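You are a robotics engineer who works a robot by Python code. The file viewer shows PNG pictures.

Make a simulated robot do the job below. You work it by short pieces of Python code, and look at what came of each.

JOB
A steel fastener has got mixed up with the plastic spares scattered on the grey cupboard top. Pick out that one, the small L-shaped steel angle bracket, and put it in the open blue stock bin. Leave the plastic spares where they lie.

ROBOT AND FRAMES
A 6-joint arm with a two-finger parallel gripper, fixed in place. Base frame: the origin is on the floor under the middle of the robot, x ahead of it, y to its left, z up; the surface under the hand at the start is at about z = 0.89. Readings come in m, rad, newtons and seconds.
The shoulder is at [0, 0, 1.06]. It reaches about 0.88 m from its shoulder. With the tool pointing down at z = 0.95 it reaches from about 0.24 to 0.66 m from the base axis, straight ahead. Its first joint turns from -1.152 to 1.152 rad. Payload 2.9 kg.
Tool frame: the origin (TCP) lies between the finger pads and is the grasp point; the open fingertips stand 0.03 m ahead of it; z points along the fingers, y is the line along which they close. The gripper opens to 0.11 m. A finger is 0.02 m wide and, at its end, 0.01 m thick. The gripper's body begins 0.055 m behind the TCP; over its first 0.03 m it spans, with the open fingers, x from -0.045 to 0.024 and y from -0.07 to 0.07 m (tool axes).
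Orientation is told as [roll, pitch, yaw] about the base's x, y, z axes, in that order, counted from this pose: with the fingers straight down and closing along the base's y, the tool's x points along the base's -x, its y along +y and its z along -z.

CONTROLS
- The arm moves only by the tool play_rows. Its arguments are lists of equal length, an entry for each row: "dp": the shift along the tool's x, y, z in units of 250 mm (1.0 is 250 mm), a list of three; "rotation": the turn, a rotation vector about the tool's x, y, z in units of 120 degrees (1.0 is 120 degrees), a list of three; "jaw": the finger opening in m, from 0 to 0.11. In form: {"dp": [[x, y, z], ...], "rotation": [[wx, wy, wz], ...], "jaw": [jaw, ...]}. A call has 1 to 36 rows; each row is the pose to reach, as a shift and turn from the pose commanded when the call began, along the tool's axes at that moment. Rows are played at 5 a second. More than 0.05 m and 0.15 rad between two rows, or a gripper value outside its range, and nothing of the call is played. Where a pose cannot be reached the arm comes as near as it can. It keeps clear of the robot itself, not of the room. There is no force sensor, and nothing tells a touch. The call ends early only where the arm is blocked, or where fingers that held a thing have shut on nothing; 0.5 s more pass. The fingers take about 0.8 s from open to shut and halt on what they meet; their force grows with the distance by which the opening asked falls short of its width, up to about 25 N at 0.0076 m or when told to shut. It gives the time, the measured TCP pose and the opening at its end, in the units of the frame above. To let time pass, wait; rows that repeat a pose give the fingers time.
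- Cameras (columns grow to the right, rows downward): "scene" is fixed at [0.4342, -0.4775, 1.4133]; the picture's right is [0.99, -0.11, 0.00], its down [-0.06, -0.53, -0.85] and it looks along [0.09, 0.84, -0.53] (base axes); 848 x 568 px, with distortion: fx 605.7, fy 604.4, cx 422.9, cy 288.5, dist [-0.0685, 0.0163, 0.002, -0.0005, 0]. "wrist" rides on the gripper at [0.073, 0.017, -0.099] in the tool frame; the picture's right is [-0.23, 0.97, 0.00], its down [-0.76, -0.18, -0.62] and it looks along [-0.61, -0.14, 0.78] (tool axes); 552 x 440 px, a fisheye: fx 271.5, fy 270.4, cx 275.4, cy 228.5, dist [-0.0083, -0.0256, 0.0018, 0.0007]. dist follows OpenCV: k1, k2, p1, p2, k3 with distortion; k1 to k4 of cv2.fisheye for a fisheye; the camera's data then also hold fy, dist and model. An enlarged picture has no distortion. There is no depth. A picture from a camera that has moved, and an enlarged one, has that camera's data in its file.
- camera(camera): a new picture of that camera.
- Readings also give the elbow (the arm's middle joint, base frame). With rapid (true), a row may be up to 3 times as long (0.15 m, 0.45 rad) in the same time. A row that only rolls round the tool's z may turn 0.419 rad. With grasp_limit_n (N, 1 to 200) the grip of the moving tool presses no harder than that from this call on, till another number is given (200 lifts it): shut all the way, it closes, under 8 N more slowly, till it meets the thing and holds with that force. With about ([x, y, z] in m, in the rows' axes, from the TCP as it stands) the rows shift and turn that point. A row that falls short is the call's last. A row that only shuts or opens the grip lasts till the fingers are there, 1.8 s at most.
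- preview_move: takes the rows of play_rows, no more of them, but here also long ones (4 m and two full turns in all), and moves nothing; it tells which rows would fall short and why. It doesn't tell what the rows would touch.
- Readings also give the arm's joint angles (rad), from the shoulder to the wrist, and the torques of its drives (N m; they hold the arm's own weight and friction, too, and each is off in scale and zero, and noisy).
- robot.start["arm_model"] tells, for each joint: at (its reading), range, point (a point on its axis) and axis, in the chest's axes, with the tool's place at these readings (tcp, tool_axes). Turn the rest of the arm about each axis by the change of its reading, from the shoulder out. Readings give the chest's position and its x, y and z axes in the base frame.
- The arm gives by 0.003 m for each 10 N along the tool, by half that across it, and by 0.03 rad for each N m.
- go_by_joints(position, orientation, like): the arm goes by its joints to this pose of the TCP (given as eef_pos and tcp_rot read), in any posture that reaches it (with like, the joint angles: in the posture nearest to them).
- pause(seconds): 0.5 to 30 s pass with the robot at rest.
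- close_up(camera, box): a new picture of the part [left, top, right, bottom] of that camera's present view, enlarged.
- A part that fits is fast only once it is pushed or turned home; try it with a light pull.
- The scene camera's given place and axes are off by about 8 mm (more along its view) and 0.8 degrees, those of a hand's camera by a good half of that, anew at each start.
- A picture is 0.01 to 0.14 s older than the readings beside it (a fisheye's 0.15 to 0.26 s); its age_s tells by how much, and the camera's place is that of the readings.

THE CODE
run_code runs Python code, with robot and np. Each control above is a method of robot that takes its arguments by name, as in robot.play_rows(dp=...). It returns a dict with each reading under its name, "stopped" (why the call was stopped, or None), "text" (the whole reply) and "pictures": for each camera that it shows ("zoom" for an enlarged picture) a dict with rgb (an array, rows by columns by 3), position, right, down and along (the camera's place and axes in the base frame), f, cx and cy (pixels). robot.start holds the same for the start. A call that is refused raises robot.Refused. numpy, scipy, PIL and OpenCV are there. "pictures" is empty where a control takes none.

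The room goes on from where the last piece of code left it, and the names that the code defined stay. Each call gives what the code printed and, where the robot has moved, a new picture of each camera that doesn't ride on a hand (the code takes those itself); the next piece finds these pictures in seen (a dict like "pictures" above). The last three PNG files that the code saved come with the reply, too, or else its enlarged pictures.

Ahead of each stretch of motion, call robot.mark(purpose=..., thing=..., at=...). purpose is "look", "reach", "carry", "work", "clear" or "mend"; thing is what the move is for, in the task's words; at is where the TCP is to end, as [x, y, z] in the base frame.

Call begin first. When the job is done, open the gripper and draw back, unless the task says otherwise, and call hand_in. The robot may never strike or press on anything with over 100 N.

Request:
begin()

```text
The code runs in /workdir/runs/start0.
time_s: 0.0
eef_pos: [0.3132, 0.2207, 1.1539]
tcp_rot: [0.0, -0.001, 0.0]
gripper_width: 0.1101
joint angles: [-0.616, 0.129, 0.0, 1.745, 0.0, 1.269, 0.616]
joint torques: [0.09, -8.35, 0.27, -7.68, 0.03, 0.04, 0.11]
elbow: [0.0616, 0.0449, 1.4212]
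chest position: [0.0005, 0.0001, 1.0617]
chest axes: [[1.0, 0.0, 0.0], [0.0, 1.0, 0.0], [0.0, 0.0, 1.0]]
at 0 s; pictures: scene
```

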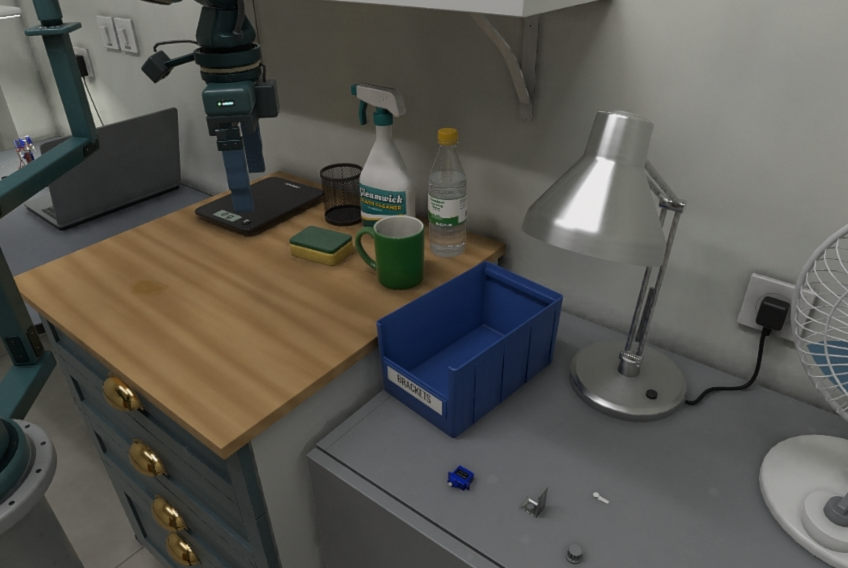

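```python
print(robot.start.keys())
print(robot.start['text'])
print(robot.start['arm_model'])
from PIL import Image
r=robot.close_up(camera='scene',box=[420,420,640,568])
z=r['pictures']['zoom']; print({k:v for k,v in z.items() if k!='rgb'}, z['rgb'].shape)
Image.fromarray(z['rgb']).save('a.png')
r=robot.close_up(camera='scene',box=[490,470,580,530])
z2=r['pictures']['zoom']
Image.fromarray(z2['rgb']).save('b.png')
r=robot.camera(camera='wrist')
w=r['pictures']['wrist']; print({k:v for k,v in w.items() if k!='rgb'})
Image.fromarray(w['rgb']).save('c.png')
print({k:v for k,v in robot.start['pictures']['scene'].items() if k!='rgb'})
```

```text
dict_keys(['stopped', 'text', 'time_s', 'eef_pos', 'tcp_rot', 'gripper_width', 'joint angles', 'joint torques', 'elbow', 'chest position', 'chest axes', 'pictures', 'arm_model'])
time_s: 0.0
eef_pos: [0.3132, 0.2207, 1.1539]
tcp_rot: [0.0, -0.001, 0.0]
gripper_width: 0.1101
joint angles: [-0.616, 0.129, 0.0, 1.745, 0.0, 1.269, 0.616]
joint torques: [0.09, -8.35, 0.27, -7.68, 0.03, 0.04, 0.11]
elbow: [0.0616, 0.0449, 1.4212]
chest position: [0.0005, 0.0001, 1.0617]
chest axes: [[1.0, 0.0, 0.0], [0.0, 1.0, 0.0], [0.0, 0.0, 1.0]]
{'at': [-0.6154, 0.12881, 0.0, 1.74463, 0.0, 1.26816, 0.6154], 'range': [[-1.11701, 1.11701], [-1.46608, 2.05949], [0.0, 0.0], [0.03491, 2.56563], [-1.46608, 1.46608], [-2.00713, 2.00713], [-3.00197, 3.00197]], 'point': [[0.0, 0.0, -0.119], [0.0, 0.0, 0.0], [0.0115, 0.0082, 0.1092], [0.062, 0.0439, 0.3604], [0.2657, 0.1879, 0.313], [0.3129, 0.2213, 0.295], [0.3129, 0.2213, 0.229]], 'axis': [[0.0, 0.0, -1.0], [-0.5773, 0.8165, 0.0], [0.0, 0.0, 0.0], [-0.5773, 0.8165, 0.0], [-0.2433, -0.1721, -0.9546], [-0.5773, 0.8165, 0.0], [0.0, 0.0, -1.0]], 'slides': [False, False, False, False, False, False, False], 'tcp':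 [0.3129, 0.2212, 0.094], 'tool_axes': [[-1.0, -0.0001, 0.0], [-0.0001, 1.0, 0.0], [0.0, 0.0, -1.0]]}
{'position': array([ 0.4342, -0.4775,  1.4133]), 'right': array([ 0.9943, -0.1068,  0.    ]), 'down': array([-0.0568, -0.5285, -0.847 ]), 'along': array([ 0.0905,  0.8422, -0.5316]), 'f': 2254.9, 'cx': 16.5, 'cy': -491.6, 'age_s': 0.09} (572, 848, 3)
{'position': array([0.2395, 0.2376, 1.2515]), 'right': array([ 0.2267,  0.974 , -0.001 ]), 'down': array([ 0.7606, -0.1764,  0.6249]), 'along': array([ 0.6085, -0.1425, -0.7807]), 'f': 271.5, 'cx': 275.4, 'cy': 228.5, 'fy': 270.4, 'dist': array([-0.0083, -0.0256,  0.0018,  0.0007]), 'model': 'fisheye', 'age_s': 0.204}
{'position': array([ 0.4342, -0.4775,  1.4133]), 'right': array([ 0.9943, -0.1068,  0.    ]), 'down': array([-0.0568, -0.5285, -0.847 ]), 'along': array([ 0.0905,  0.8422, -0.5316]), 'f': 605.7, 'cx': 422.9, 'cy': 288.5, 'fy': 604.4, 'dist': array([-0.0685,  0.0163,  0.002 , -0.0005,  0.    ]), 'model': 'radial', 'age_s': 0.09}
at 0 s; pictures: a.png, b.png, c.png
```

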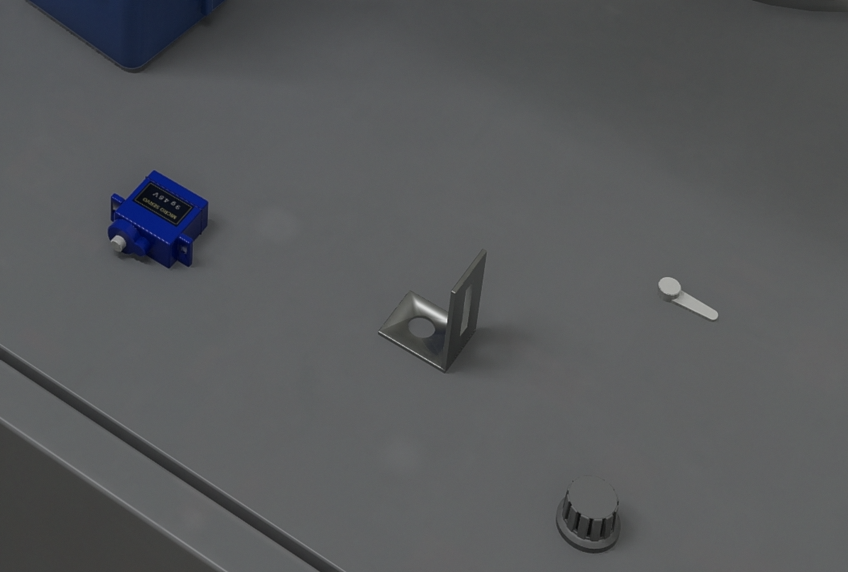

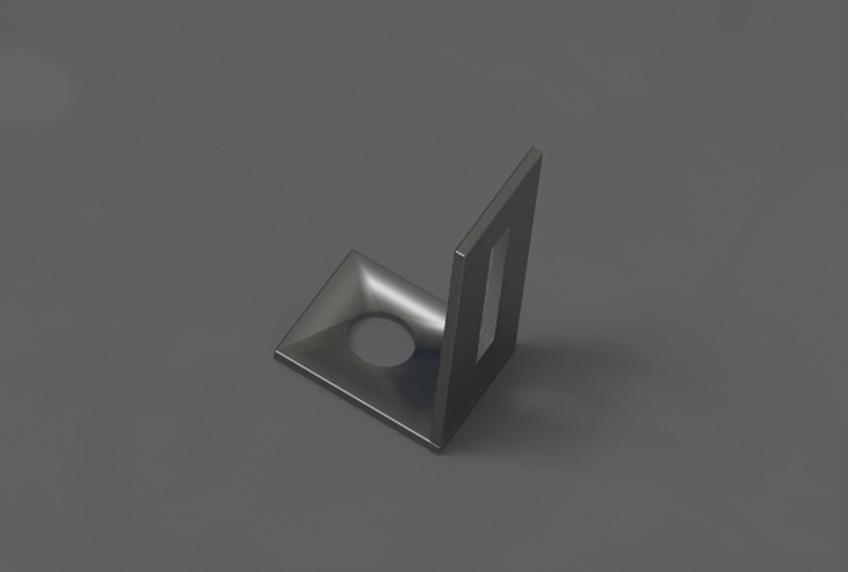

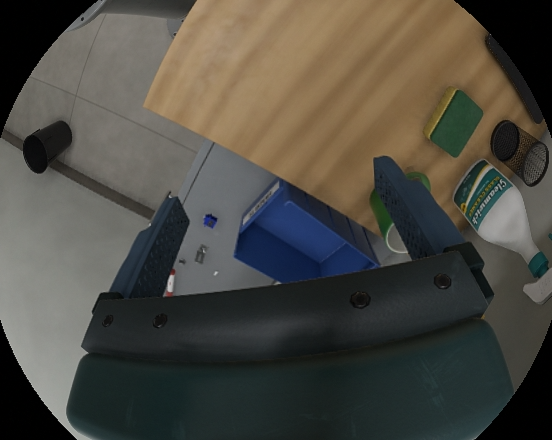

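```python
r=robot.close_up(camera='wrist',box=[160,190,280,300])
wz=r['pictures']['zoom']; print({k:v for k,v in wz.items() if k!='rgb'}, wz['rgb'].shape)
Image.fromarray(wz['rgb']).save('a.png')
r=robot.close_up(camera='wrist',box=[130,90,410,310])
wz2=r['pictures']['zoom']; print({k:v for k,v in wz2.items() if k!='rgb'}, wz2['rgb'].shape)
Image.fromarray(wz2['rgb']).save('b.png')
r=robot.close_up(camera='scene',box=[290,240,610,470])
z3=r['pictures']['zoom']; print({k:v for k,v in z3.items() if k!='rgb'}, z3['rgb'].shape)
Image.fromarray(z3['rgb']).save('c.png')
```

```text
{'position': array([0.2395, 0.2376, 1.2515]), 'right': array([ 0.2267,  0.974 , -0.001 ]), 'down': array([ 0.7606, -0.1764,  0.6249]), 'along': array([ 0.6085, -0.1425, -0.7807]), 'f': 1140.5, 'cx': 532.0, 'cy': 197.7, 'age_s': 0.204} (552, 552, 3)
{'position': array([0.2395, 0.2376, 1.2515]), 'right': array([ 0.2267,  0.974 , -0.001 ]), 'down': array([ 0.7606, -0.1764,  0.6249]), 'along': array([ 0.6085, -0.1425, -0.7807]), 'f': 429.8, 'cx': 289.4, 'cy': 339.3, 'age_s': 0.204} (552, 552, 3)
{'position': array([ 0.4342, -0.4775,  1.4133]), 'right': array([ 0.9943, -0.1068,  0.    ]), 'down': array([-0.0568, -0.5285, -0.847 ]), 'along': array([ 0.0905,  0.8422, -0.5316]), 'f': 1487.5, 'cx': 355.8, 'cy': 120.4, 'age_s': 0.09} (572, 848, 3)
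at 0 s; pictures: a.png, b.png, c.png
```

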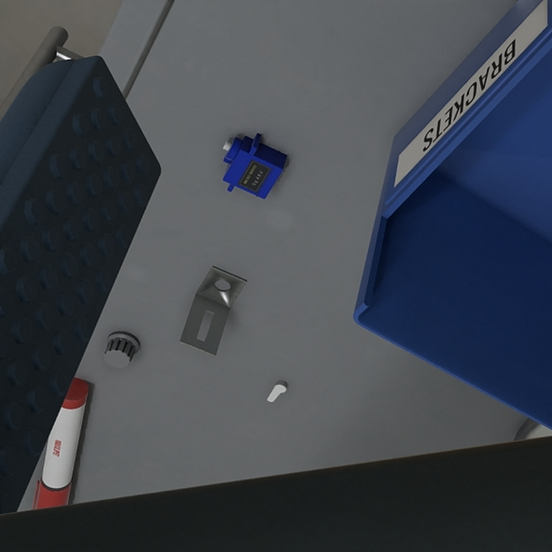

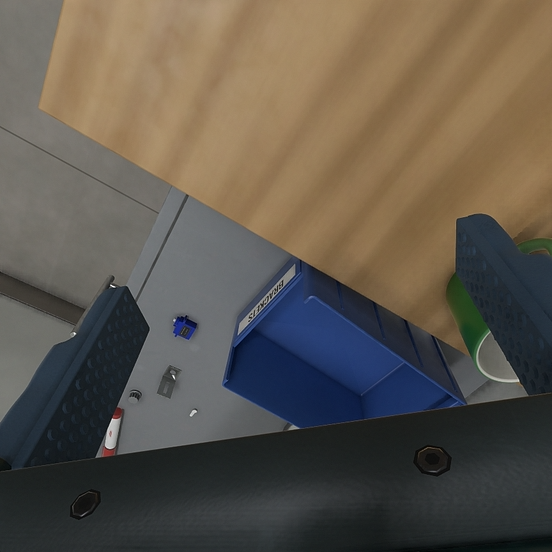

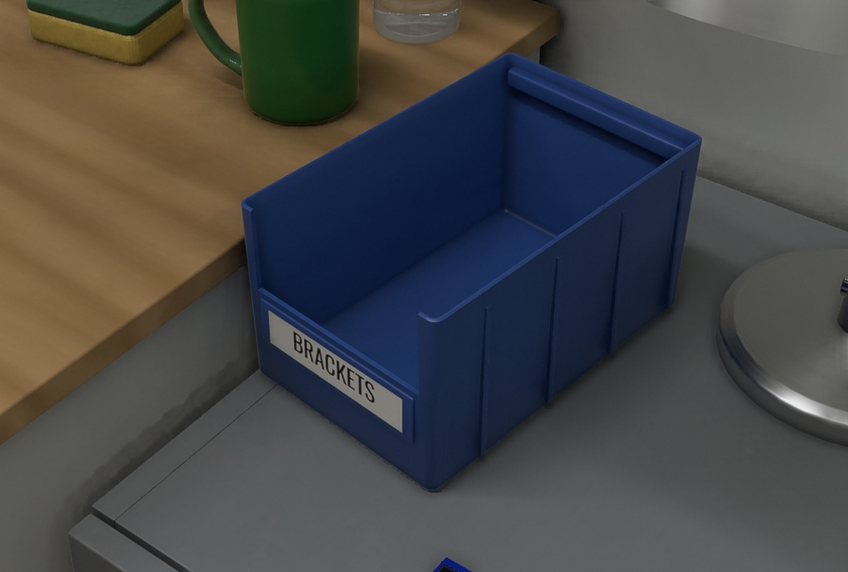

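```python
import cv2
def ray(p,u,v):
    if 'dist' in p:
        K=np.array([[p['f'],0,p['cx']],[0,p['fy'],p['cy']],[0,0,1]])
        pt=np.array([[[u,v]]],float)
        if p['model']=='fisheye': x,y=cv2.fisheye.undistortPoints(pt,K,np.array(p['dist']))[0,0]
        else: x,y=cv2.undistortPoints(pt,K,np.array(p['dist']))[0,0]
    else:
        x=(u-p['cx'])/p['f']; y=(v-p['cy'])/p['f']
    d=x*np.array(p['right'])+y*np.array(p['down'])+np.array(p['along'])
    return np.array(p['position']),d/np.linalg.norm(d)
def tri(*rs):
    A=np.zeros((3,3));b=np.zeros(3)
    for o,d in rs:
        M=np.eye(3)-np.outer(d,d);A+=M;b+=M@o
    X=np.linalg.solve(A,b)
    return X.round(4),[round(float(np.linalg.norm(np.cross(X-o,d))),4) for o,d in rs]
def onz(r,zz):
    o,d=r; return (o+d*(zz-o[2])/d[2]).round(4)
for n,a,b in [('base near',(379,332),(213,266)),('base far',(411,292),(247,281)),('top near',(452,292),(181,341)),('top far',(484,250),(216,354)),('servo shaft',(117,244),(227,146)),('horn hub',(669,286),(281,387)),('horn tip',(714,316),(271,399)),('knob',(592,497),(117,358))]:
    print(n,tri(ray(z,*a),ray(wz,*b)))
for n,a,b in [('bin front right top',(435,320),(223,384)),('bin front left top',(244,203),(312,296)),('bin back left top',(510,55),(467,404)),('bin inside back left bottom',(505,210),(361,397)),('label',(402,432),(238,324)),('label2',(269,343),(295,265))]:
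    print(n,tri(ray(z3,*a),ray(wz2,*b)))
sc=robot.start['pictures']['scene']
print('wood corner',tri(ray(sc,223,449),ray(wz2,39,106)))
```

```text
base near (array([ 0.5991, -0.0196,  0.8022]), [0.002, 0.002])
base far (array([ 0.6131, -0.0059,  0.8026]), [0.0021, 0.0021])
top near (array([ 0.6149, -0.0354,  0.839 ]), [0.0021, 0.0021])
top far (array([ 0.6286, -0.0215,  0.8391]), [0.0027, 0.0027])
servo shaft (array([0.5213, 0.0209, 0.8078]), [0.0001, 0.0001])
horn hub (array([ 0.695 , -0.0165,  0.8061]), [0.0036, 0.0036])
horn tip (array([ 0.7063, -0.0276,  0.8035]), [0.0037, 0.0037])
knob (array([ 0.6433, -0.0922,  0.8139]), [0.003, 0.003])
bin front right top (array([0.5355, 0.0971, 0.9283]), [0.0009, 0.0009])
bin front left top (array([0.4456, 0.2093, 0.9299]), [0.001, 0.001])
bin back left top (array([0.6221, 0.3474, 0.9332]), [0.0029, 0.0029])
bin inside back left bottom (array([0.6043, 0.2331, 0.9024]), [0.0073, 0.0073])
label (array([0.5222, 0.1088, 0.8423]), [0.0002, 0.0002])
label2 (array([0.4573, 0.1912, 0.843 ]), [0.0027, 0.0027])
wood corner (array([0.258 , 0.0357, 0.8849]), [0.0024, 0.0024])
at 0 s; pictures: none, as the robot has not moved
```

```python
for n,a in [('free near',(275,352)),('free far',(352,250)),('corner near',(441,446))]:
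    print(n,onz(ray(z2,*a),0.802))
for n,a in [('corner near b',(440,454)),('corner far b',(516,349))]:
    print(n,onz(ray(z2,*a),0.800))
for zz in (0.83,0.835,0.84):
  for n,a in [('top near',(465,255)),('top far',(542,153)),('top near in',(455,251))]:
    print(n,onz(ray(z2,*a),zz))
for n,a in [('FR',(435,320)),('FL',(244,203)),('BL',(510,55)),('BR',(701,139))]:
    print(n,onz(ray(z3,*a),0.929))
for n,a in [('FR',(435,492)),('FL',(260,370)),('BL',(505,210)),('BR',(675,306))]:
    print(n,onz(ray(z3,*a),0.80))
print('lamp base',onz(ray(sc,628,374),0.82), onz(ray(sc,570,374),0.81),onz(ray(sc,688,385),0.81))
for zz in (1.0,1.05,1.1,1.15,1.2):
    print(zz,onz(ray(sc,524,228),zz),onz(ray(sc,665,255),zz))
r=robot.close_up(camera='scene',box=[480,80,848,440])
z4=r['pictures']['zoom']
Image.fromarray(z4['rgb']).save('a.png')
r=robot.close_up(camera='scene',box=[0,0,400,300])
z5=r['pictures']['zoom']
Image.fromarray(z5['rgb']).save('b.png')
r=robot.close_up(camera='scene',box=[300,0,700,260])
z6=r['pictures']['zoom']
Image.fromarray(z6['rgb']).save('c.png')
```

```text
free near [ 0.601 -0.018  0.802]
free far [ 0.6151 -0.0032  0.802 ]
corner near [ 0.6187 -0.0343  0.802 ]
corner near b [ 0.6188 -0.034   0.8   ]
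corner far b [ 0.6331 -0.0194  0.8   ]
top near [ 0.6208 -0.0272  0.83  ]
top far [ 0.6351 -0.0127  0.83  ]
top near in [ 0.6197 -0.0265  0.83  ]
top near [ 0.6192 -0.0311  0.835 ]
top far [ 0.6334 -0.0167  0.835 ]
top near in [ 0.6182 -0.0304  0.835 ]
top near [ 0.6176 -0.035   0.84  ]
top far [ 0.6316 -0.0207  0.84  ]
top near in [ 0.6166 -0.0342  0.84  ]
FR [0.5361 0.0971 0.929 ]
FL [0.4448 0.2096 0.929 ]
BL [0.6263 0.3595 0.929 ]
BR [0.7205 0.2467 0.929 ]
FR [0.5409 0.1039 0.8   ]
FL [0.4496 0.2147 0.8   ]
BL [0.6308 0.3643 0.8   ]
BR [0.7198 0.2475 0.8   ]
lamp base [0.8182 0.1869 0.82  ] [0.7351 0.2083 0.81  ] [0.9062 0.1628 0.81  ]
1.0 [0.6774 0.3347 1.    ] [0.8578 0.2305 1.    ]
1.05 [0.648  0.2365 1.05  ] [0.8066 0.1449 1.05  ]
1.1 [0.6185 0.1382 1.1   ] [0.7553 0.0592 1.1   ]
1.15 [0.5891 0.0399 1.15  ] [ 0.7041 -0.0264  1.15  ]
1.2 [ 0.5597 -0.0583  1.2   ] [ 0.6528 -0.1121  1.2   ]
at 0 s; pictures: a.png, b.png, c.png
```

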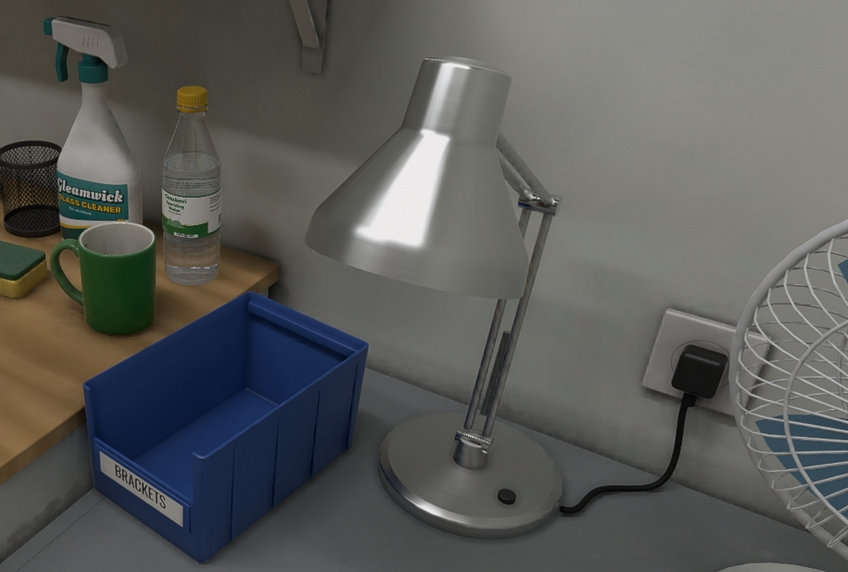

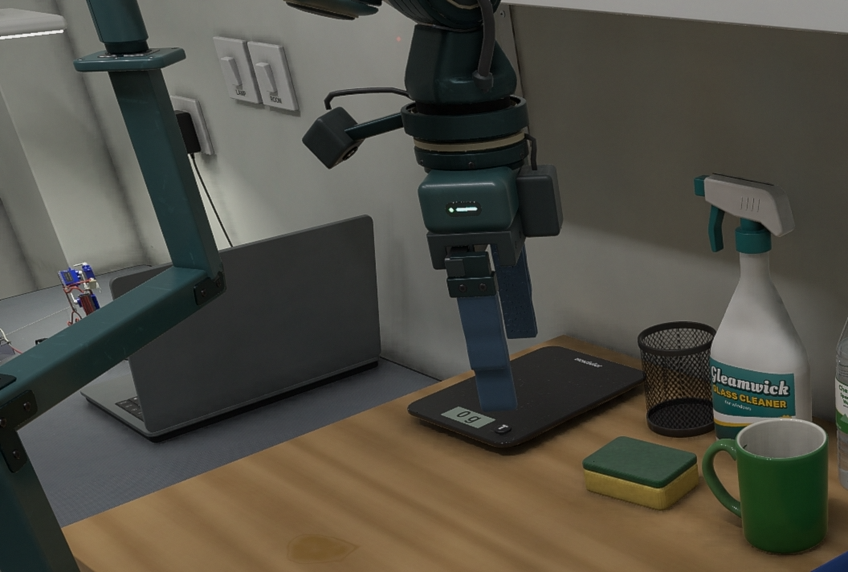

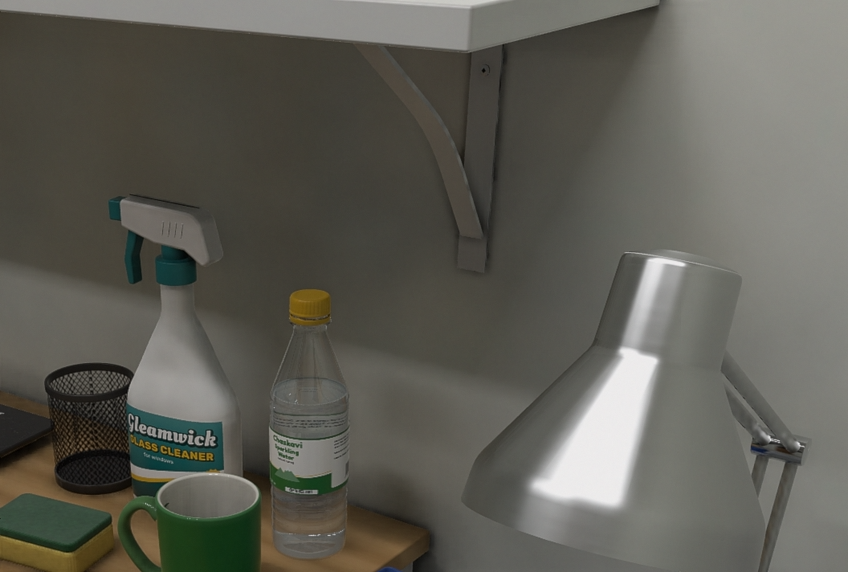

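```python
r=robot.close_up(camera='scene',box=[620,145,720,225])
z7=r['pictures']['zoom']
Image.fromarray(z7['rgb']).save('a.png')
r=robot.close_up(camera='scene',box=[560,320,700,425])
z8=r['pictures']['zoom']
Image.fromarray(z8['rgb']).save('b.png')
r=robot.close_up(camera='scene',box=[500,100,720,275])
z9=r['pictures']['zoom']
Image.fromarray(z9['rgb']).save('c.png')
```

```text
at 0 s; pictures: a.png, b.png, c.png
```

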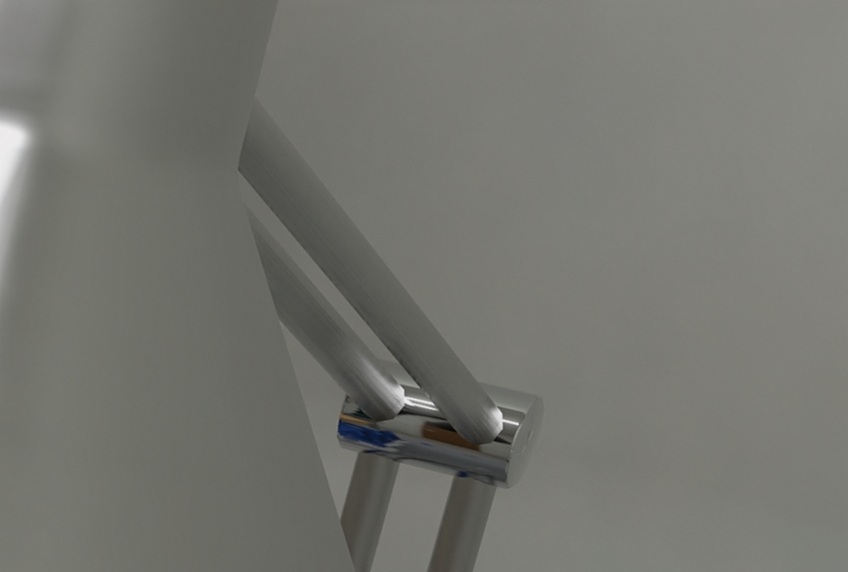

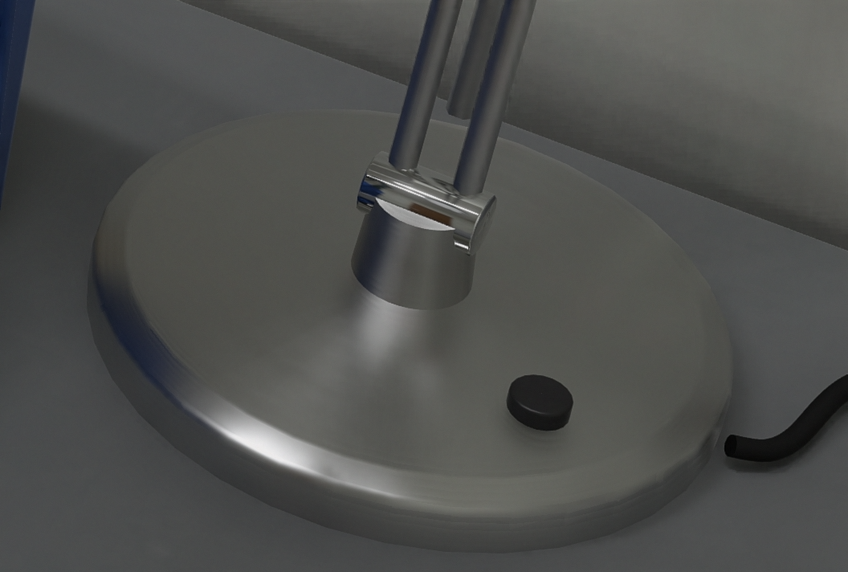

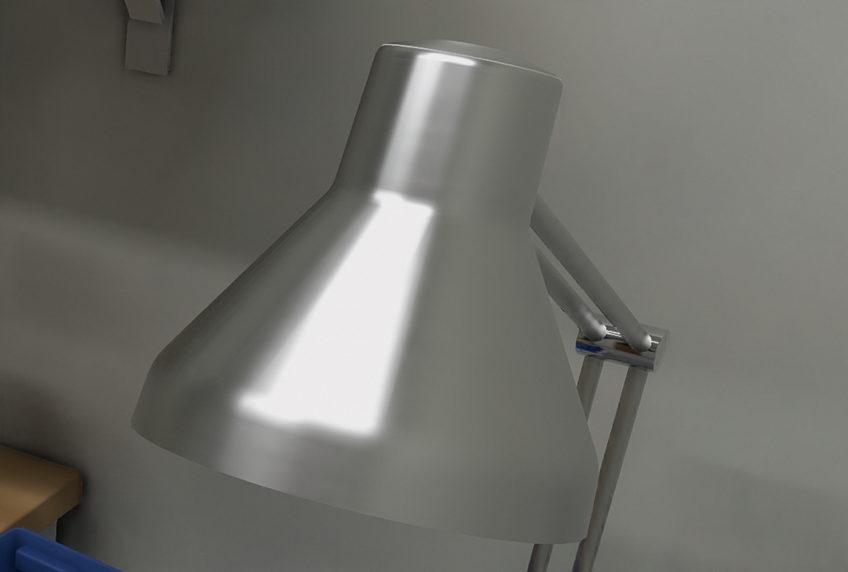

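```python
a=onz(ray(z8,381,152),0.86);b=onz(ray(z8,494,195),0.86);print(a,b,np.degrees(np.arctan2(*(b-a)[1::-1])),np.linalg.norm(b-a))
a=onz(ray(z8,403,167),0.86);b=onz(ray(z8,467,193),0.86);print(a,b,np.degrees(np.arctan2(*(b-a)[1::-1])),np.linalg.norm(b-a))
for zz in (1.05,1.08,1.1):
  a=onz(ray(z7,340,447),zz);b=onz(ray(z7,508,488),zz);print(a,b,np.degrees(np.arctan2(*(b-a)[1::-1])),np.linalg.norm(b-a))
  a=onz(ray(z7,383,399),zz);b=onz(ray(z7,481,422),zz);print(a,b,np.degrees(np.arctan2(*(b-a)[1::-1])),np.linalg.norm(b-a))
c0=onz(ray(z8,412,273),0.822);print('base',c0)
def onplane(r,p0,n):
    o,d=r; return (o+d*((p0-o)@n)/(d@n)).round(4)
for ang in (-30,-34,-38,-42,-46):
    n=np.array([np.cos(np.radians(ang)),np.sin(np.radians(ang)),0])
    c=onplane(ray(z9,360,482),c0,n); t=onplane(ray(z9,472,60),c0,n); e=onplane(ray(z9,622,345),c0,n)
    dep=(c-z9['position'])@z9['along']
    r1=ray(z9,131,425)[1]; r2=ray(z9,587,540)[1]
    print(ang,c,t,e,np.arccos(r1@r2)*np.linalg.norm(c-z9['position']))
w1=onz(ray(z8,182,2),0.8);w2=onz(ray(z8,846,250),0.8);print('back edge',w1,w2)
print('front edge',onz(ray(sc,308,457),0.8),onz(ray(sc,470,567),0.8))
print('wood',onz(ray(sc,223,449),0.89),onz(ray(sc,506,245),0.89),onz(ray(sc,280,174),0.89))
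nw=np.array([0.77,0.637,0])
s=onplane(ray(z6,658,5),w1+0.02*nw,nw);print('shelf back',s, 'corner',onz(ray(z6,470,52),s[2]),onz(ray(z6,0,11),s[2]))
```

```text
[0.808  0.2002 0.86  ] [0.8313 0.1785 0.86  ] -42.96367454520174 0.03183991206018005
[0.8115 0.193  0.86  ] [0.8243 0.1801 0.86  ] -45.222939651197436 0.018172781845386267
[0.8624 0.2833 1.05  ] [0.8877 0.2603 1.05  ] -42.273689006093775 0.03419195811883257
[0.8824 0.306  1.05  ] [0.8976 0.2923 1.05  ] -42.02883673804939 0.02046289324606859
[0.827  0.2205 1.08  ] [0.8503 0.1994 1.08  ] -42.163339898874575 0.03143405796266209
[0.8454 0.2413 1.08  ] [0.8593 0.2288 1.08  ] -41.964430874944576 0.018693849255838058
[0.8034 0.1786 1.1   ] [0.8253 0.1588 1.1   ] -42.117036547460444 0.029523719277895898
[0.8207 0.1982 1.1   ] [0.8338 0.1864 1.1   ] -42.011367544770486 0.01763093871579161
base [0.8209 0.1922 0.822 ]
-30 [ 0.434  -0.4779  1.4135] [ 0.434  -0.4779  1.4134] [ 0.4364 -0.4737  1.4115] 0.00011139397383620895
-34 [ 0.5574 -0.1985  1.2577] [ 0.5779 -0.168   1.3207] [0.8892 0.2934 1.0484] 0.07785321829666829
-38 [ 0.6116 -0.0757  1.1893] [ 0.6343 -0.0466  1.2844] [0.8558 0.2369 1.0752] 0.11210877912160963
-42 [ 0.6423 -0.0062  1.1505] [0.6646 0.0186 1.2649] [0.8457 0.2197 1.0833] 0.13150724630753233
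-46 [0.6622 0.039  1.1254] [0.6837 0.0597 1.2526] [0.8408 0.2114 1.0872] 0.14410398592507764
back edge [0.8145 0.358  0.8   ] [0.9671 0.2136 0.8   ]
front edge [0.3423 0.0922 0.8   ] [ 0.5285 -0.0887  0.8   ]
wood [0.2574 0.0303 0.89  ] [0.6915 0.4854 0.89  ] [0.2435 0.8926 0.89  ]
shelf back [0.797  0.4106 1.3202] corner [0.6185 0.2116 1.3202] [0.3643 0.4226 1.3202]
at 0 s; pictures: none, as the robot has not moved
```

```python
from scipy.spatial.transform import Rotation as Rot
R0=np.diag([-1.,1,-1])
def Rof(rpy): return Rot.from_euler('xyz',rpy).as_matrix()@R0
def rpyof(R): return Rot.from_matrix(R@R0.T).as_euler('xyz')
def proj(p,X):
    X=np.atleast_2d(X)-p['position']
    c=np.stack([X@p['right'],X@p['down'],X@p['along']],1)
    if 'dist' in p:
        K=np.array([[p['f'],0,p['cx']],[0,p['fy'],p['cy']],[0,0,1]])
        if p['model']=='fisheye': return cv2.fisheye.projectPoints(c[None],np.zeros(3),np.zeros(3),K,np.array(p['dist']))[0].reshape(-1,2)
        return cv2.projectPoints(c,np.zeros(3),np.zeros(3),K,np.array(p['dist']))[0].reshape(-1,2)
    return np.stack([p['cx']+p['f']*c[:,0]/c[:,2],p['cy']+p['f']*c[:,1]/c[:,2]],1)
P0=np.array(robot.start['eef_pos']);Rs=Rof(robot.start['tcp_rot'])
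tl=lambda X:(Rs.T@(X-P0)).round(4)
for xx in (0.016,0.02,0.024):
  print(xx)
  for n,a in [('rail L front',(98,302)),('rail L back',(82,350)),('rail R front',(456,251)),('rail R back',(487,313)),('house L',(68,405)),('house R',(513,392))]:
    print('  ',n,tl(onplane(ray(w,*a),P0+Rs@np.array([xx,0,0]),Rs[:,0])))
r=robot.close_up(camera='scene',box=[110,0,330,225])
z10=r['pictures']['zoom']
im=z10['rgb'].copy()
def box(im,p,P,R,lo,hi,col=(255,255,0)):
    import itertools
    cs=np.array(list(itertools.product(*zip(lo,hi))))
    uv=proj(p,P+cs@R.T)
    for i in range(8):
        for j in range(i):
            if bin(i^j).count('1')==1: cv2.line(im,tuple(uv[i].round().astype(int)),tuple(uv[j].round().astype(int)),col,1)
box(im,z10,P0,Rs,(-0.045,-0.07,-0.085),(0.024,0.07,-0.055))
box(im,z10,P0,Rs,(-0.01,-0.065,-0.055),(0.01,-0.055,0.03),(255,0,0))
box(im,z10,P0,Rs,(-0.01,0.055,-0.055),(0.01,0.065,0.03),(255,0,0))
cv2.circle(im,tuple(proj(z10,w['position'])[0].round().astype(int)),3,(255,0,0),-1)
Image.fromarray(im).save('a.png')
Image.fromarray(np.clip(z10['rgb']*1.8,0,255).astype('uint8')).save('b.png')
```

```text
0.016
   rail L front [ 0.016  -0.0664 -0.0492]
   rail L back [ 0.016  -0.0642 -0.0711]
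   rail R front [ 0.016   0.0579 -0.0497]
   rail R back [ 0.016   0.0572 -0.0724]
   house L [ 0.016  -0.0629 -0.0934]
   house R [ 0.016   0.0565 -0.0957]
0.02
   rail L front [ 0.02   -0.0606 -0.0526]
   rail L back [ 0.02   -0.0586 -0.073 ]
   rail R front [ 0.02    0.0551 -0.053 ]
   rail R back [ 0.02    0.0544 -0.0742]
   house L [ 0.02   -0.0574 -0.0937]
   house R [ 0.02    0.0537 -0.0959]
0.024
   rail L front [ 0.024  -0.0548 -0.0559]
   rail L back [ 0.024  -0.053  -0.0748]
   rail R front [ 0.024   0.0522 -0.0563]
   rail R back [ 0.024   0.0516 -0.0759]
   house L [ 0.024  -0.0518 -0.094 ]
   house R [ 0.024  0.051 -0.096]
at 0 s; pictures: a.png, b.png
```

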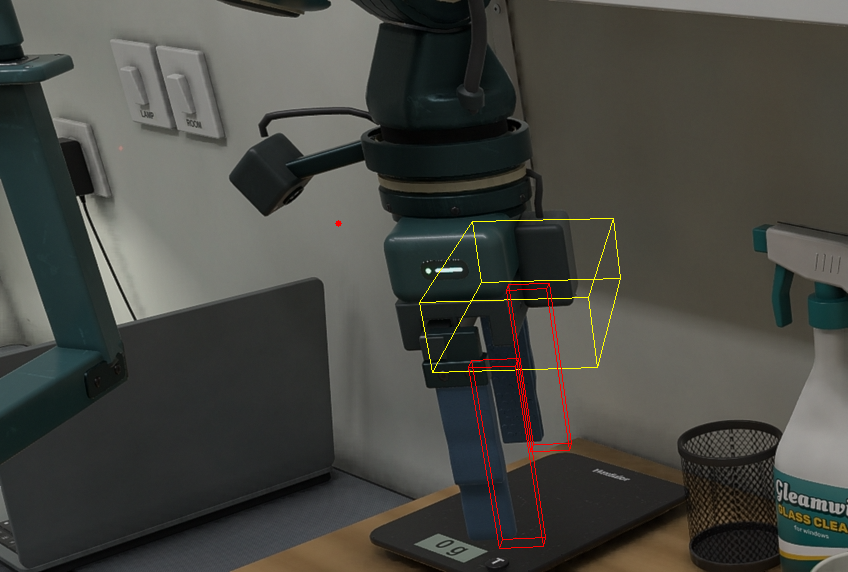

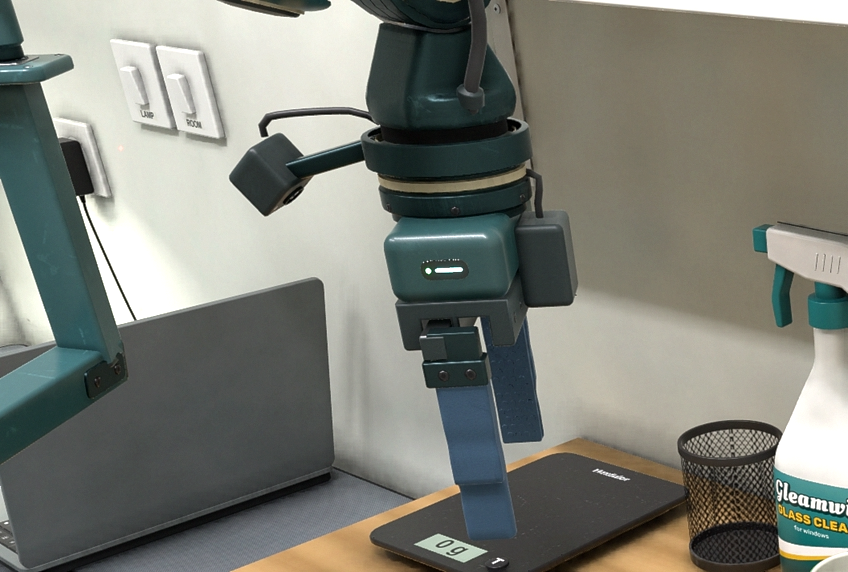

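```python
from scipy.interpolate import CubicSpline, PchipInterpolator
from scipy.spatial.transform import Slerp
def Rty(tilt,yaw): return Rof([0,-np.radians(tilt),np.radians(yaw)])
def rows(P,R,poses):
    return dict(dp=[(R.T@(p-P)/0.25).tolist() for p,_,_ in poses],
                rotation=[(Rot.from_matrix(R.T@r).as_rotvec()/np.radians(120)).tolist() for _,r,_ in poses],
                jaw=[float(j) for _,_,j in poses])
def bez(ctrl,s):
    c=[np.array(x,float) for x in ctrl]
    while len(c)>1: c=[(1-s)*a+s*b for a,b in zip(c[:-1],c[1:])]
    return c[0]
def path(ctrl,Ra,Rb,ja,jb,n):
    ss=np.linspace(0,1,400);pts=np.array([bez(ctrl,s) for s in ss])
    L=np.r_[0,np.cumsum(np.linalg.norm(np.diff(pts,axis=0),axis=1))];L/=L[-1]
    sl=Slerp([0,1],Rot.from_matrix([Ra,Rb]))
    out=[]
    for i in range(1,n+1):
        t=i/n;e=0.5-0.5*np.cos(np.pi*t)
        out.append((bez(ctrl,np.interp(e,L,ss)),sl(e).as_matrix(),ja+(jb-ja)*e))
    return out
Rg=Rty(25,45.5);print(Rg.round(3))
Ppre=np.array([0.555,-0.06,0.92])
ps=path([P0,[0.44,0.0,1.08],Ppre],Rs,Rg,0.11,0.04,16)
rw=rows(P0,Rs,ps)
print(robot.preview_move(**rw)['text'])
ps2=ps+[(np.array([0.625,-0.034,0.848]),Rg,0.04),(np.array([0.53,-0.02,0.98]),Rg,0.04),(np.array([0.52,0.18,0.99]),Rg,0.04),(np.array([0.575,0.22,0.852]),Rty(25,39.5),0.04)]
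print(robot.preview_move(**rows(P0,Rs,ps2))['text'])
```

```text
[[-0.635 -0.713  0.296]
 [-0.646  0.701  0.301]
 [-0.423  0.    -0.906]]
every row is in reach
every row is in reach
at 0 s; pictures: scene
```

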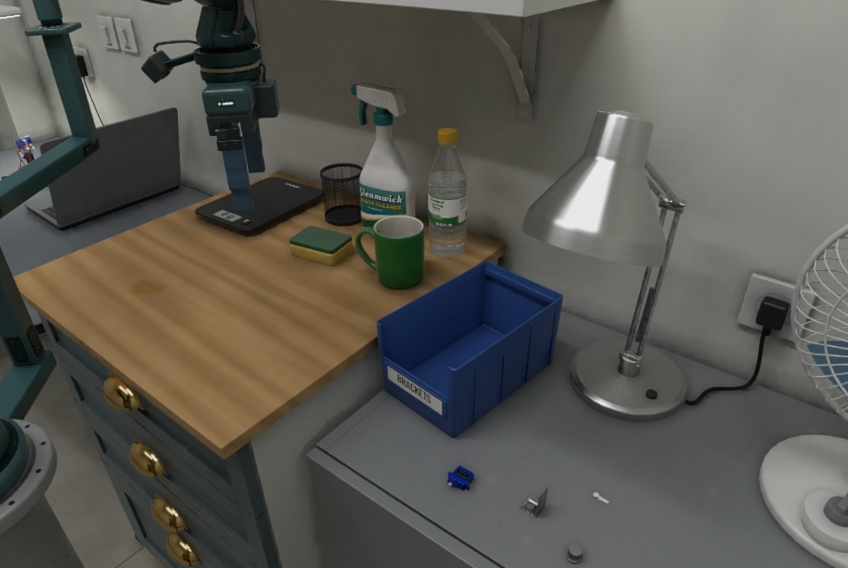

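```python
Ppre=np.array([0.555,-0.06,0.915])
ps=path([P0,[0.44,0.0,1.06],Ppre],Rs,Rg,0.11,0.04,16)
robot.mark(purpose='reach',thing='steel angle bracket',at=Ppre.tolist())
r1=robot.play_rows(**rows(P0,Rs,ps));print(r1['text'])
w1=robot.camera(camera='wrist')['pictures']['wrist']
Image.fromarray(w1['rgb']).save('a.png')
uv=proj(w1,np.array([0.62,-0.025,0.815]))[0];print(uv)
wa=robot.close_up(camera='wrist',box=[int(uv[0]-50),int(uv[1]-50),int(uv[0]+50),int(uv[1]+50)])['pictures']['zoom']
Image.fromarray(wa['rgb']).save('b.png')
```

```text
time_s: 3.6
eef_pos: [0.5541, -0.0597, 0.9164]
tcp_rot: [0.001, -0.432, 0.794]
gripper_width: 0.0397
joint angles: [0.286, 0.771, 0.0, 1.616, -0.435, 0.497, -0.822]
joint torques: [-0.2, -15.46, 0.3, -5.9, -0.25, -0.25, 0.12]
elbow: [0.2629, -0.0751, 1.3]
joints allow a turn about the tool's z of: [3.84, -2.094]
chest position: [0.0005, 0.0001, 1.0617]
chest axes: [[1.0, 0.0, 0.0], [0.0, 1.0, 0.0], [0.0, 0.0, 1.0]]
[255.83215573 164.52768508]
at 4 s; pictures: scene, a.png, b.png
```

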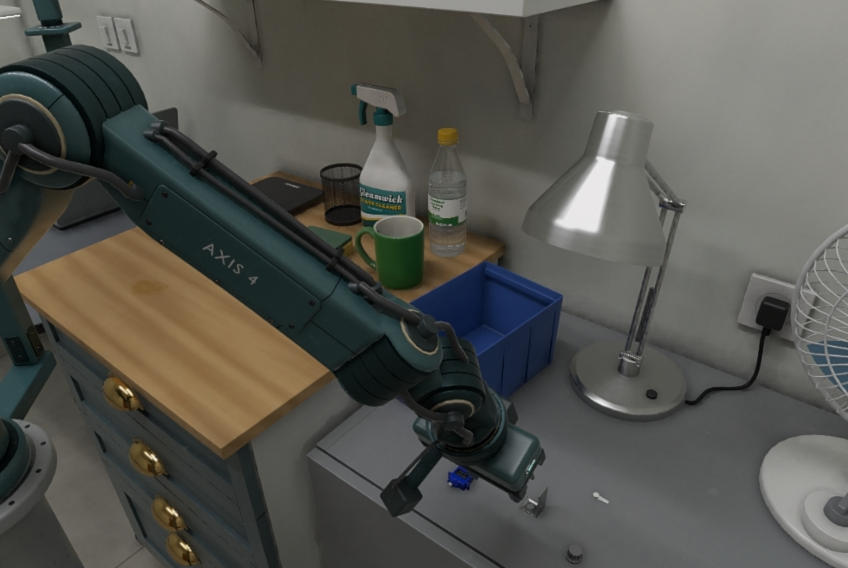

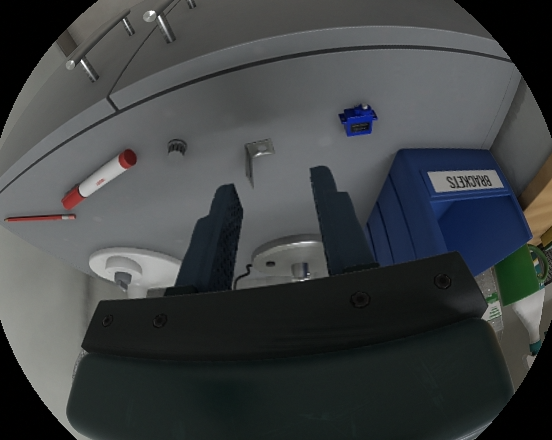

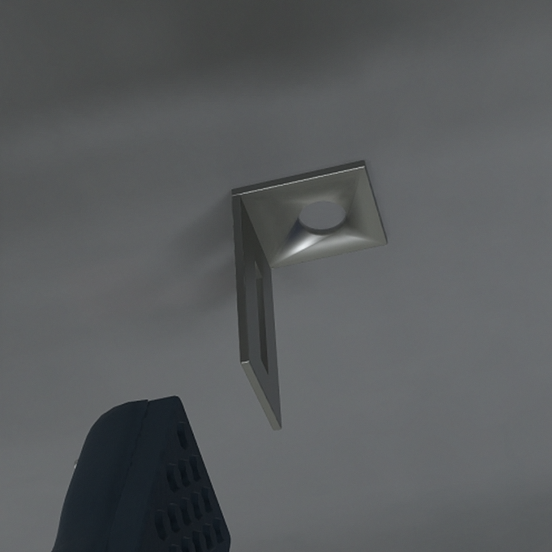

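```python
obs={'free near':[(z2,(275,352)),(wz,(213,267)),(wa,(365,166))],
'free far':[(z2,(352,250)),(wz,(247,282)),(wa,(387,243))],
'top near':[(z2,(460,253)),(wz,(181,341)),(wa,(244,362))],
'top far':[(z2,(537,150)),(wz,(216,354)),(wa,(278,429))],
'corner near':[(z2,(441,446)),(wa,(232,194))]}
for n,o in obs.items():
    print(n,tri(*[ray(p,*a) for p,a in o]), tri(*[ray(p,*a) for p,a in o[-2:]]))
wf=robot.close_up(camera='wrist',box=[195,135,355,265])['pictures']['zoom']
P1=np.array(r1['eef_pos']);R1=Rof(r1['tcp_rot'])
im=np.clip(wf['rgb']*1.8,0,255).astype('uint8')
Image.fromarray(cv2.resize(im,None,fx=2,fy=2,interpolation=cv2.INTER_CUBIC)).save('b.png')
box(im,wf,P1,R1,(-0.01,-0.03,-0.055),(0.01,-0.02,0.03),(255,0,0))
box(im,wf,P1,R1,(-0.01,0.02,-0.055),(0.01,0.03,0.03),(255,0,0))
Image.fromarray(im).save('a.png')
print(proj(wf,P1+np.array([[0.01,-0.02,0.03],[-0.01,-0.02,0.03],[0.01,0.02,0.03]])@R1.T))
wb=robot.close_up(camera='wrist',box=[355,125,545,295])['pictures']['zoom']
Image.fromarray(np.clip(wb['rgb']*1.6,0,255).astype('uint8')).save('c.png')
```

```text
free near (array([ 0.5993, -0.0202,  0.8016]), [0.0025, 0.0012, 0.0014]) (array([ 0.599 , -0.0211,  0.8003]), [0.0001, 0.0001])
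free far (array([ 0.6131, -0.0064,  0.802 ]), [0.0029, 0.0012, 0.0019]) (array([ 0.613 , -0.0075,  0.8004]), [0.0001, 0.0001])
top near (array([ 0.6156, -0.0362,  0.8377]), [0.0031, 0.0017, 0.0017]) (array([ 0.6153, -0.0374,  0.8362]), [0.0004, 0.0004])
top far (array([ 0.6292, -0.0223,  0.8377]), [0.0037, 0.0021, 0.0018]) (array([ 0.6286, -0.0236,  0.8362]), [0.0005, 0.0005])
corner near (array([ 0.6184, -0.0349,  0.7991]), [0.0023, 0.0023]) (array([ 0.6184, -0.0349,  0.7991]), [0.0023, 0.0023])
[[144.09377716 229.77986595]
 [179.80352148 326.02845682]
 [383.74119167 179.21254111]]
at 4 s; pictures: b.png, a.png, c.png
```

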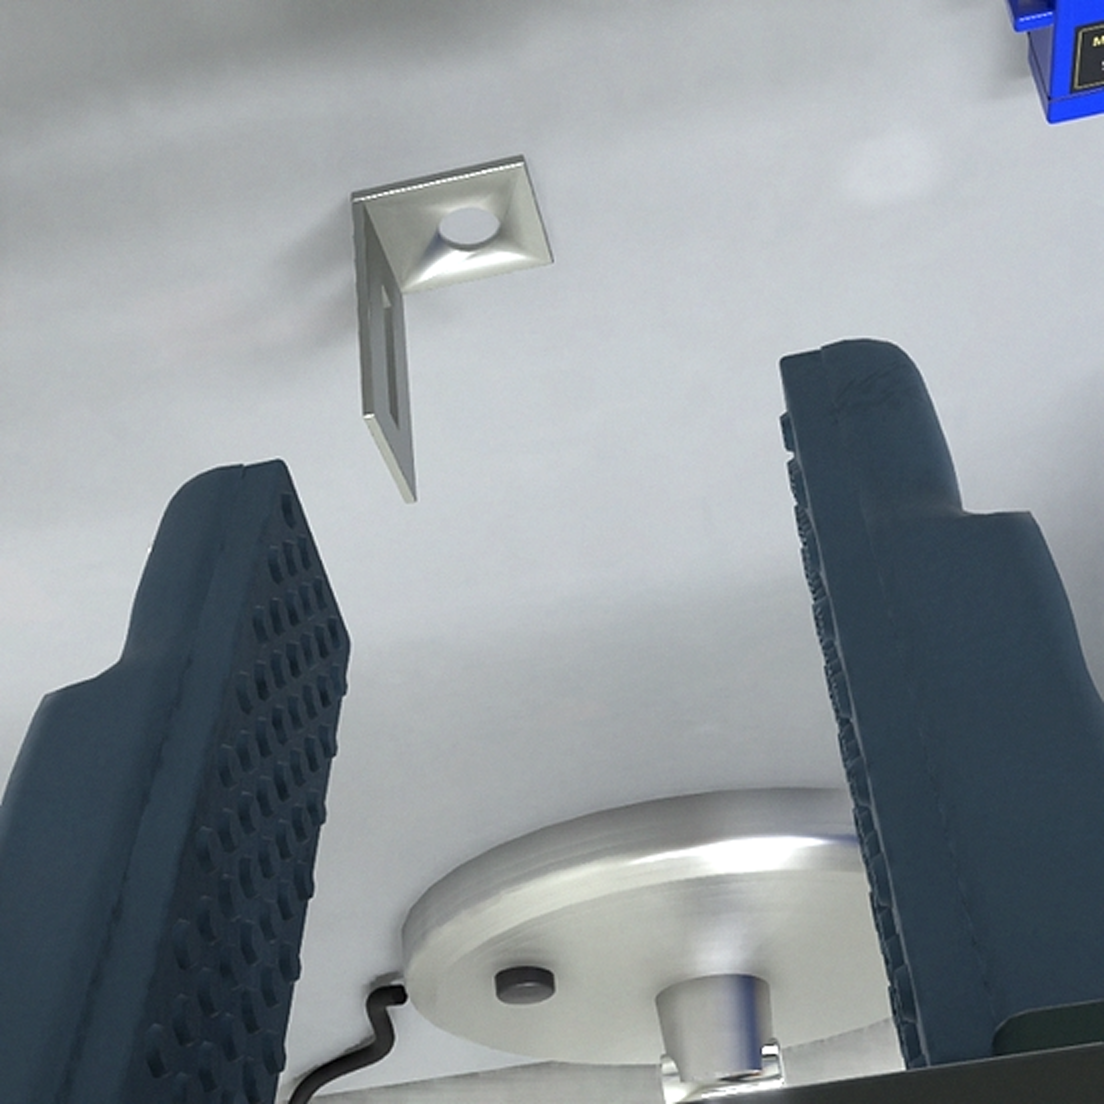

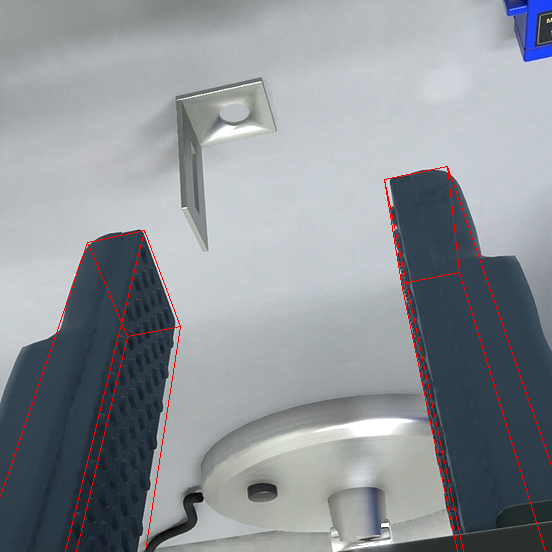

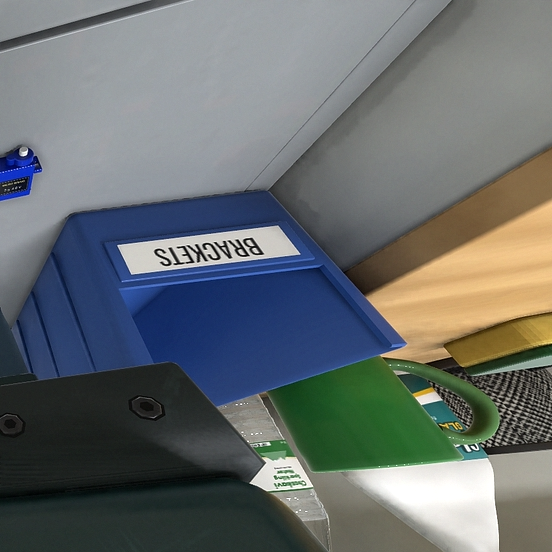

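```python
Pg=np.array([0.622,-0.0305,0.827])-0.019*Rg[:,2];print(Pg)
ps=path([P1,Pg-0.055*Rg[:,2],Pg],Rg,Rg,0.04,0.03,9)
robot.mark(purpose='reach',thing='steel angle bracket',at=Pg.tolist())
r2=robot.play_rows(**rows(P1,Rg,ps));print(r2['text'])
w2=robot.camera(camera='wrist')['pictures']['wrist']
Image.fromarray(w2['rgb']).save('a.png')
wg=robot.close_up(camera='wrist',box=[215,125,335,245])['pictures']['zoom']
Image.fromarray(np.clip(wg['rgb']*1.6,0,255).astype('uint8')).save('b.png')
```

```text
[ 0.61637188 -0.03622722  0.84421985]
time_s: 5.8
eef_pos: [0.6169, -0.0366, 0.8439]
tcp_rot: [-0.004, -0.434, 0.799]
gripper_width: 0.0313
joint angles: [0.213, 1.026, 0.0, 1.34, -0.414, 0.49, -0.761]
joint torques: [0.25, -17.27, 0.28, -5.98, -0.22, -0.33, 0.07]
elbow: [0.3208, -0.0705, 1.2248]
joints allow a turn about the tool's z of: [3.665, -2.094]
chest position: [0.0005, 0.0001, 1.0617]
chest axes: [[1.0, 0.0, 0.0], [0.0, 1.0, 0.0], [0.0, 0.0, 1.0]]
at 6 s; pictures: scene, a.png, b.png
```

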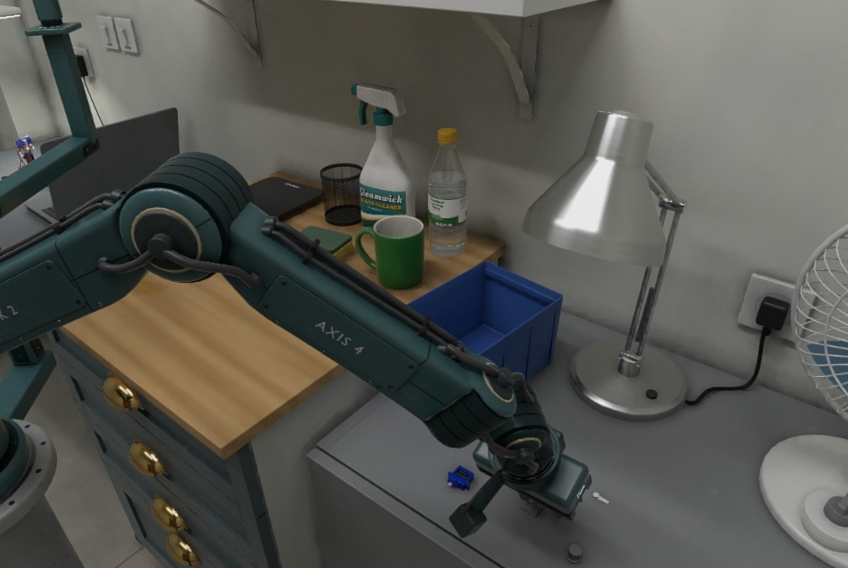

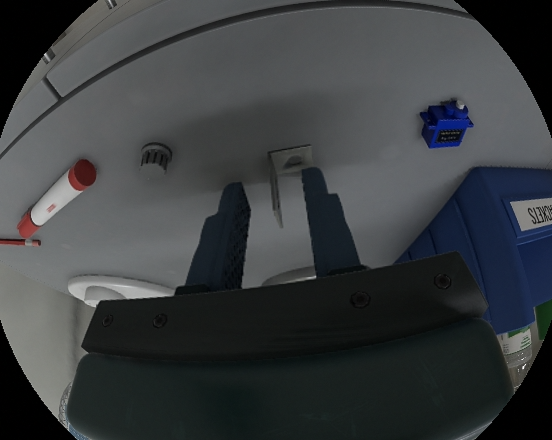

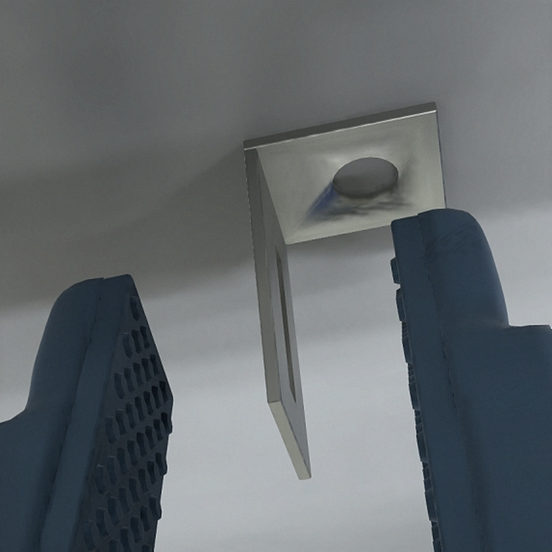

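```python
P2=np.array(r2['eef_pos']);R2=Rof(r2['tcp_rot'])
o2={'free near':(437,109),'top near':(274,401),'top far':(304,478)}
T={}
for n,a in o2.items():
    X,e=tri(*[ray(p,*q) for p,q in obs[n][1:]],ray(wg,*a));T[n]=R2.T@(X-P2);print(n,X,e,T[n].round(4))
if abs(T['top near'][1])<0.003 and abs(T['top far'][1])<0.003:
    robot.mark(purpose='reach',thing='steel angle bracket',at=P2.tolist())
    r3=robot.play_rows(dp=[[0,0,0]],rotation=[[0,0,0]],jaw=[0.0]);print(r3['text'])
    wh=robot.close_up(camera='wrist',box=[215,125,335,245])['pictures']['zoom']
    Image.fromarray(np.clip(wh['rgb']*1.6,0,255).astype('uint8')).save('b.png')
print('FL top',tri(ray(z3,244,203),ray(wz2,312,296),ray(wb,406,345)),tri(ray(wz2,312,296),ray(wb,406,345)))
print('label R bot',tri(ray(z3,402,432),ray(wz2,238,324),ray(wb,118,245)),tri(ray(wz2,238,324),ray(wb,118,245)))
print('label L bot',tri(ray(z3,269,343),ray(wz2,295,265),ray(wb,277,226)),tri(ray(wz2,295,265),ray(wb,277,226)))
print('front wall top L',tri(ray(z3,263,288),ray(wb,322,267)))
print('FR bottom',tri(ray(z3,432,492),ray(wb,70,213)),onz(ray(wb,68,214),0.7985))
print('FL bottom',onz(ray(wb,270,190),0.7985))
```

```text
free near [ 0.5991 -0.0211  0.8003] [0.0002, 0.0001, 0.0001] [0.0195 0.0237 0.0389]
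top near [ 0.6154 -0.0375  0.8362] [0.0004, 0.0003, 0.0002] [0.0048 0.0005 0.0063]
top far [ 0.629  -0.0238  0.8361] [0.0007, 0.0004, 0.0004] [-0.0127  0.0003  0.0145]
time_s: 6.6
eef_pos: [0.6167, -0.0367, 0.8437]
tcp_rot: [-0.004, -0.434, 0.799]
gripper_width: 0.0007
joint angles: [0.213, 1.026, 0.0, 1.342, -0.414, 0.49, -0.761]
joint torques: [0.02, -17.05, 0.22, -6.22, -0.28, -0.27, 0.1]
elbow: [0.3208, -0.0705, 1.2248]
joints allow a turn about the tool's z of: [3.665, -2.094]
chest position: [0.0005, 0.0001, 1.0617]
chest axes: [[1.0, 0.0, 0.0], [0.0, 1.0, 0.0], [0.0, 0.0, 1.0]]
FL top (array([0.4488, 0.2105, 0.9253]), [0.0048, 0.0015, 0.0043]) (array([0.4519, 0.209 , 0.9227]), [0.0004, 0.0004])
label R bot (array([0.524 , 0.1083, 0.839 ]), [0.0031, 0.0005, 0.003]) (array([0.5256, 0.1071, 0.8368]), [0.0002, 0.0002])
label L bot (array([0.46  , 0.1918, 0.8382]), [0.0052, 0.0024, 0.0038]) (array([0.4632, 0.1911, 0.8359]), [0.0006, 0.0006])
front wall top L (array([0.4558, 0.2147, 0.8638]), [0.0023, 0.0023])
FR bottom (array([0.5422, 0.1093, 0.7918]), [0.0026, 0.0026]) [0.5421 0.0976 0.7985]
FL bottom [0.4541 0.2133 0.7985]
at 7 s; pictures: scene, b.png
```

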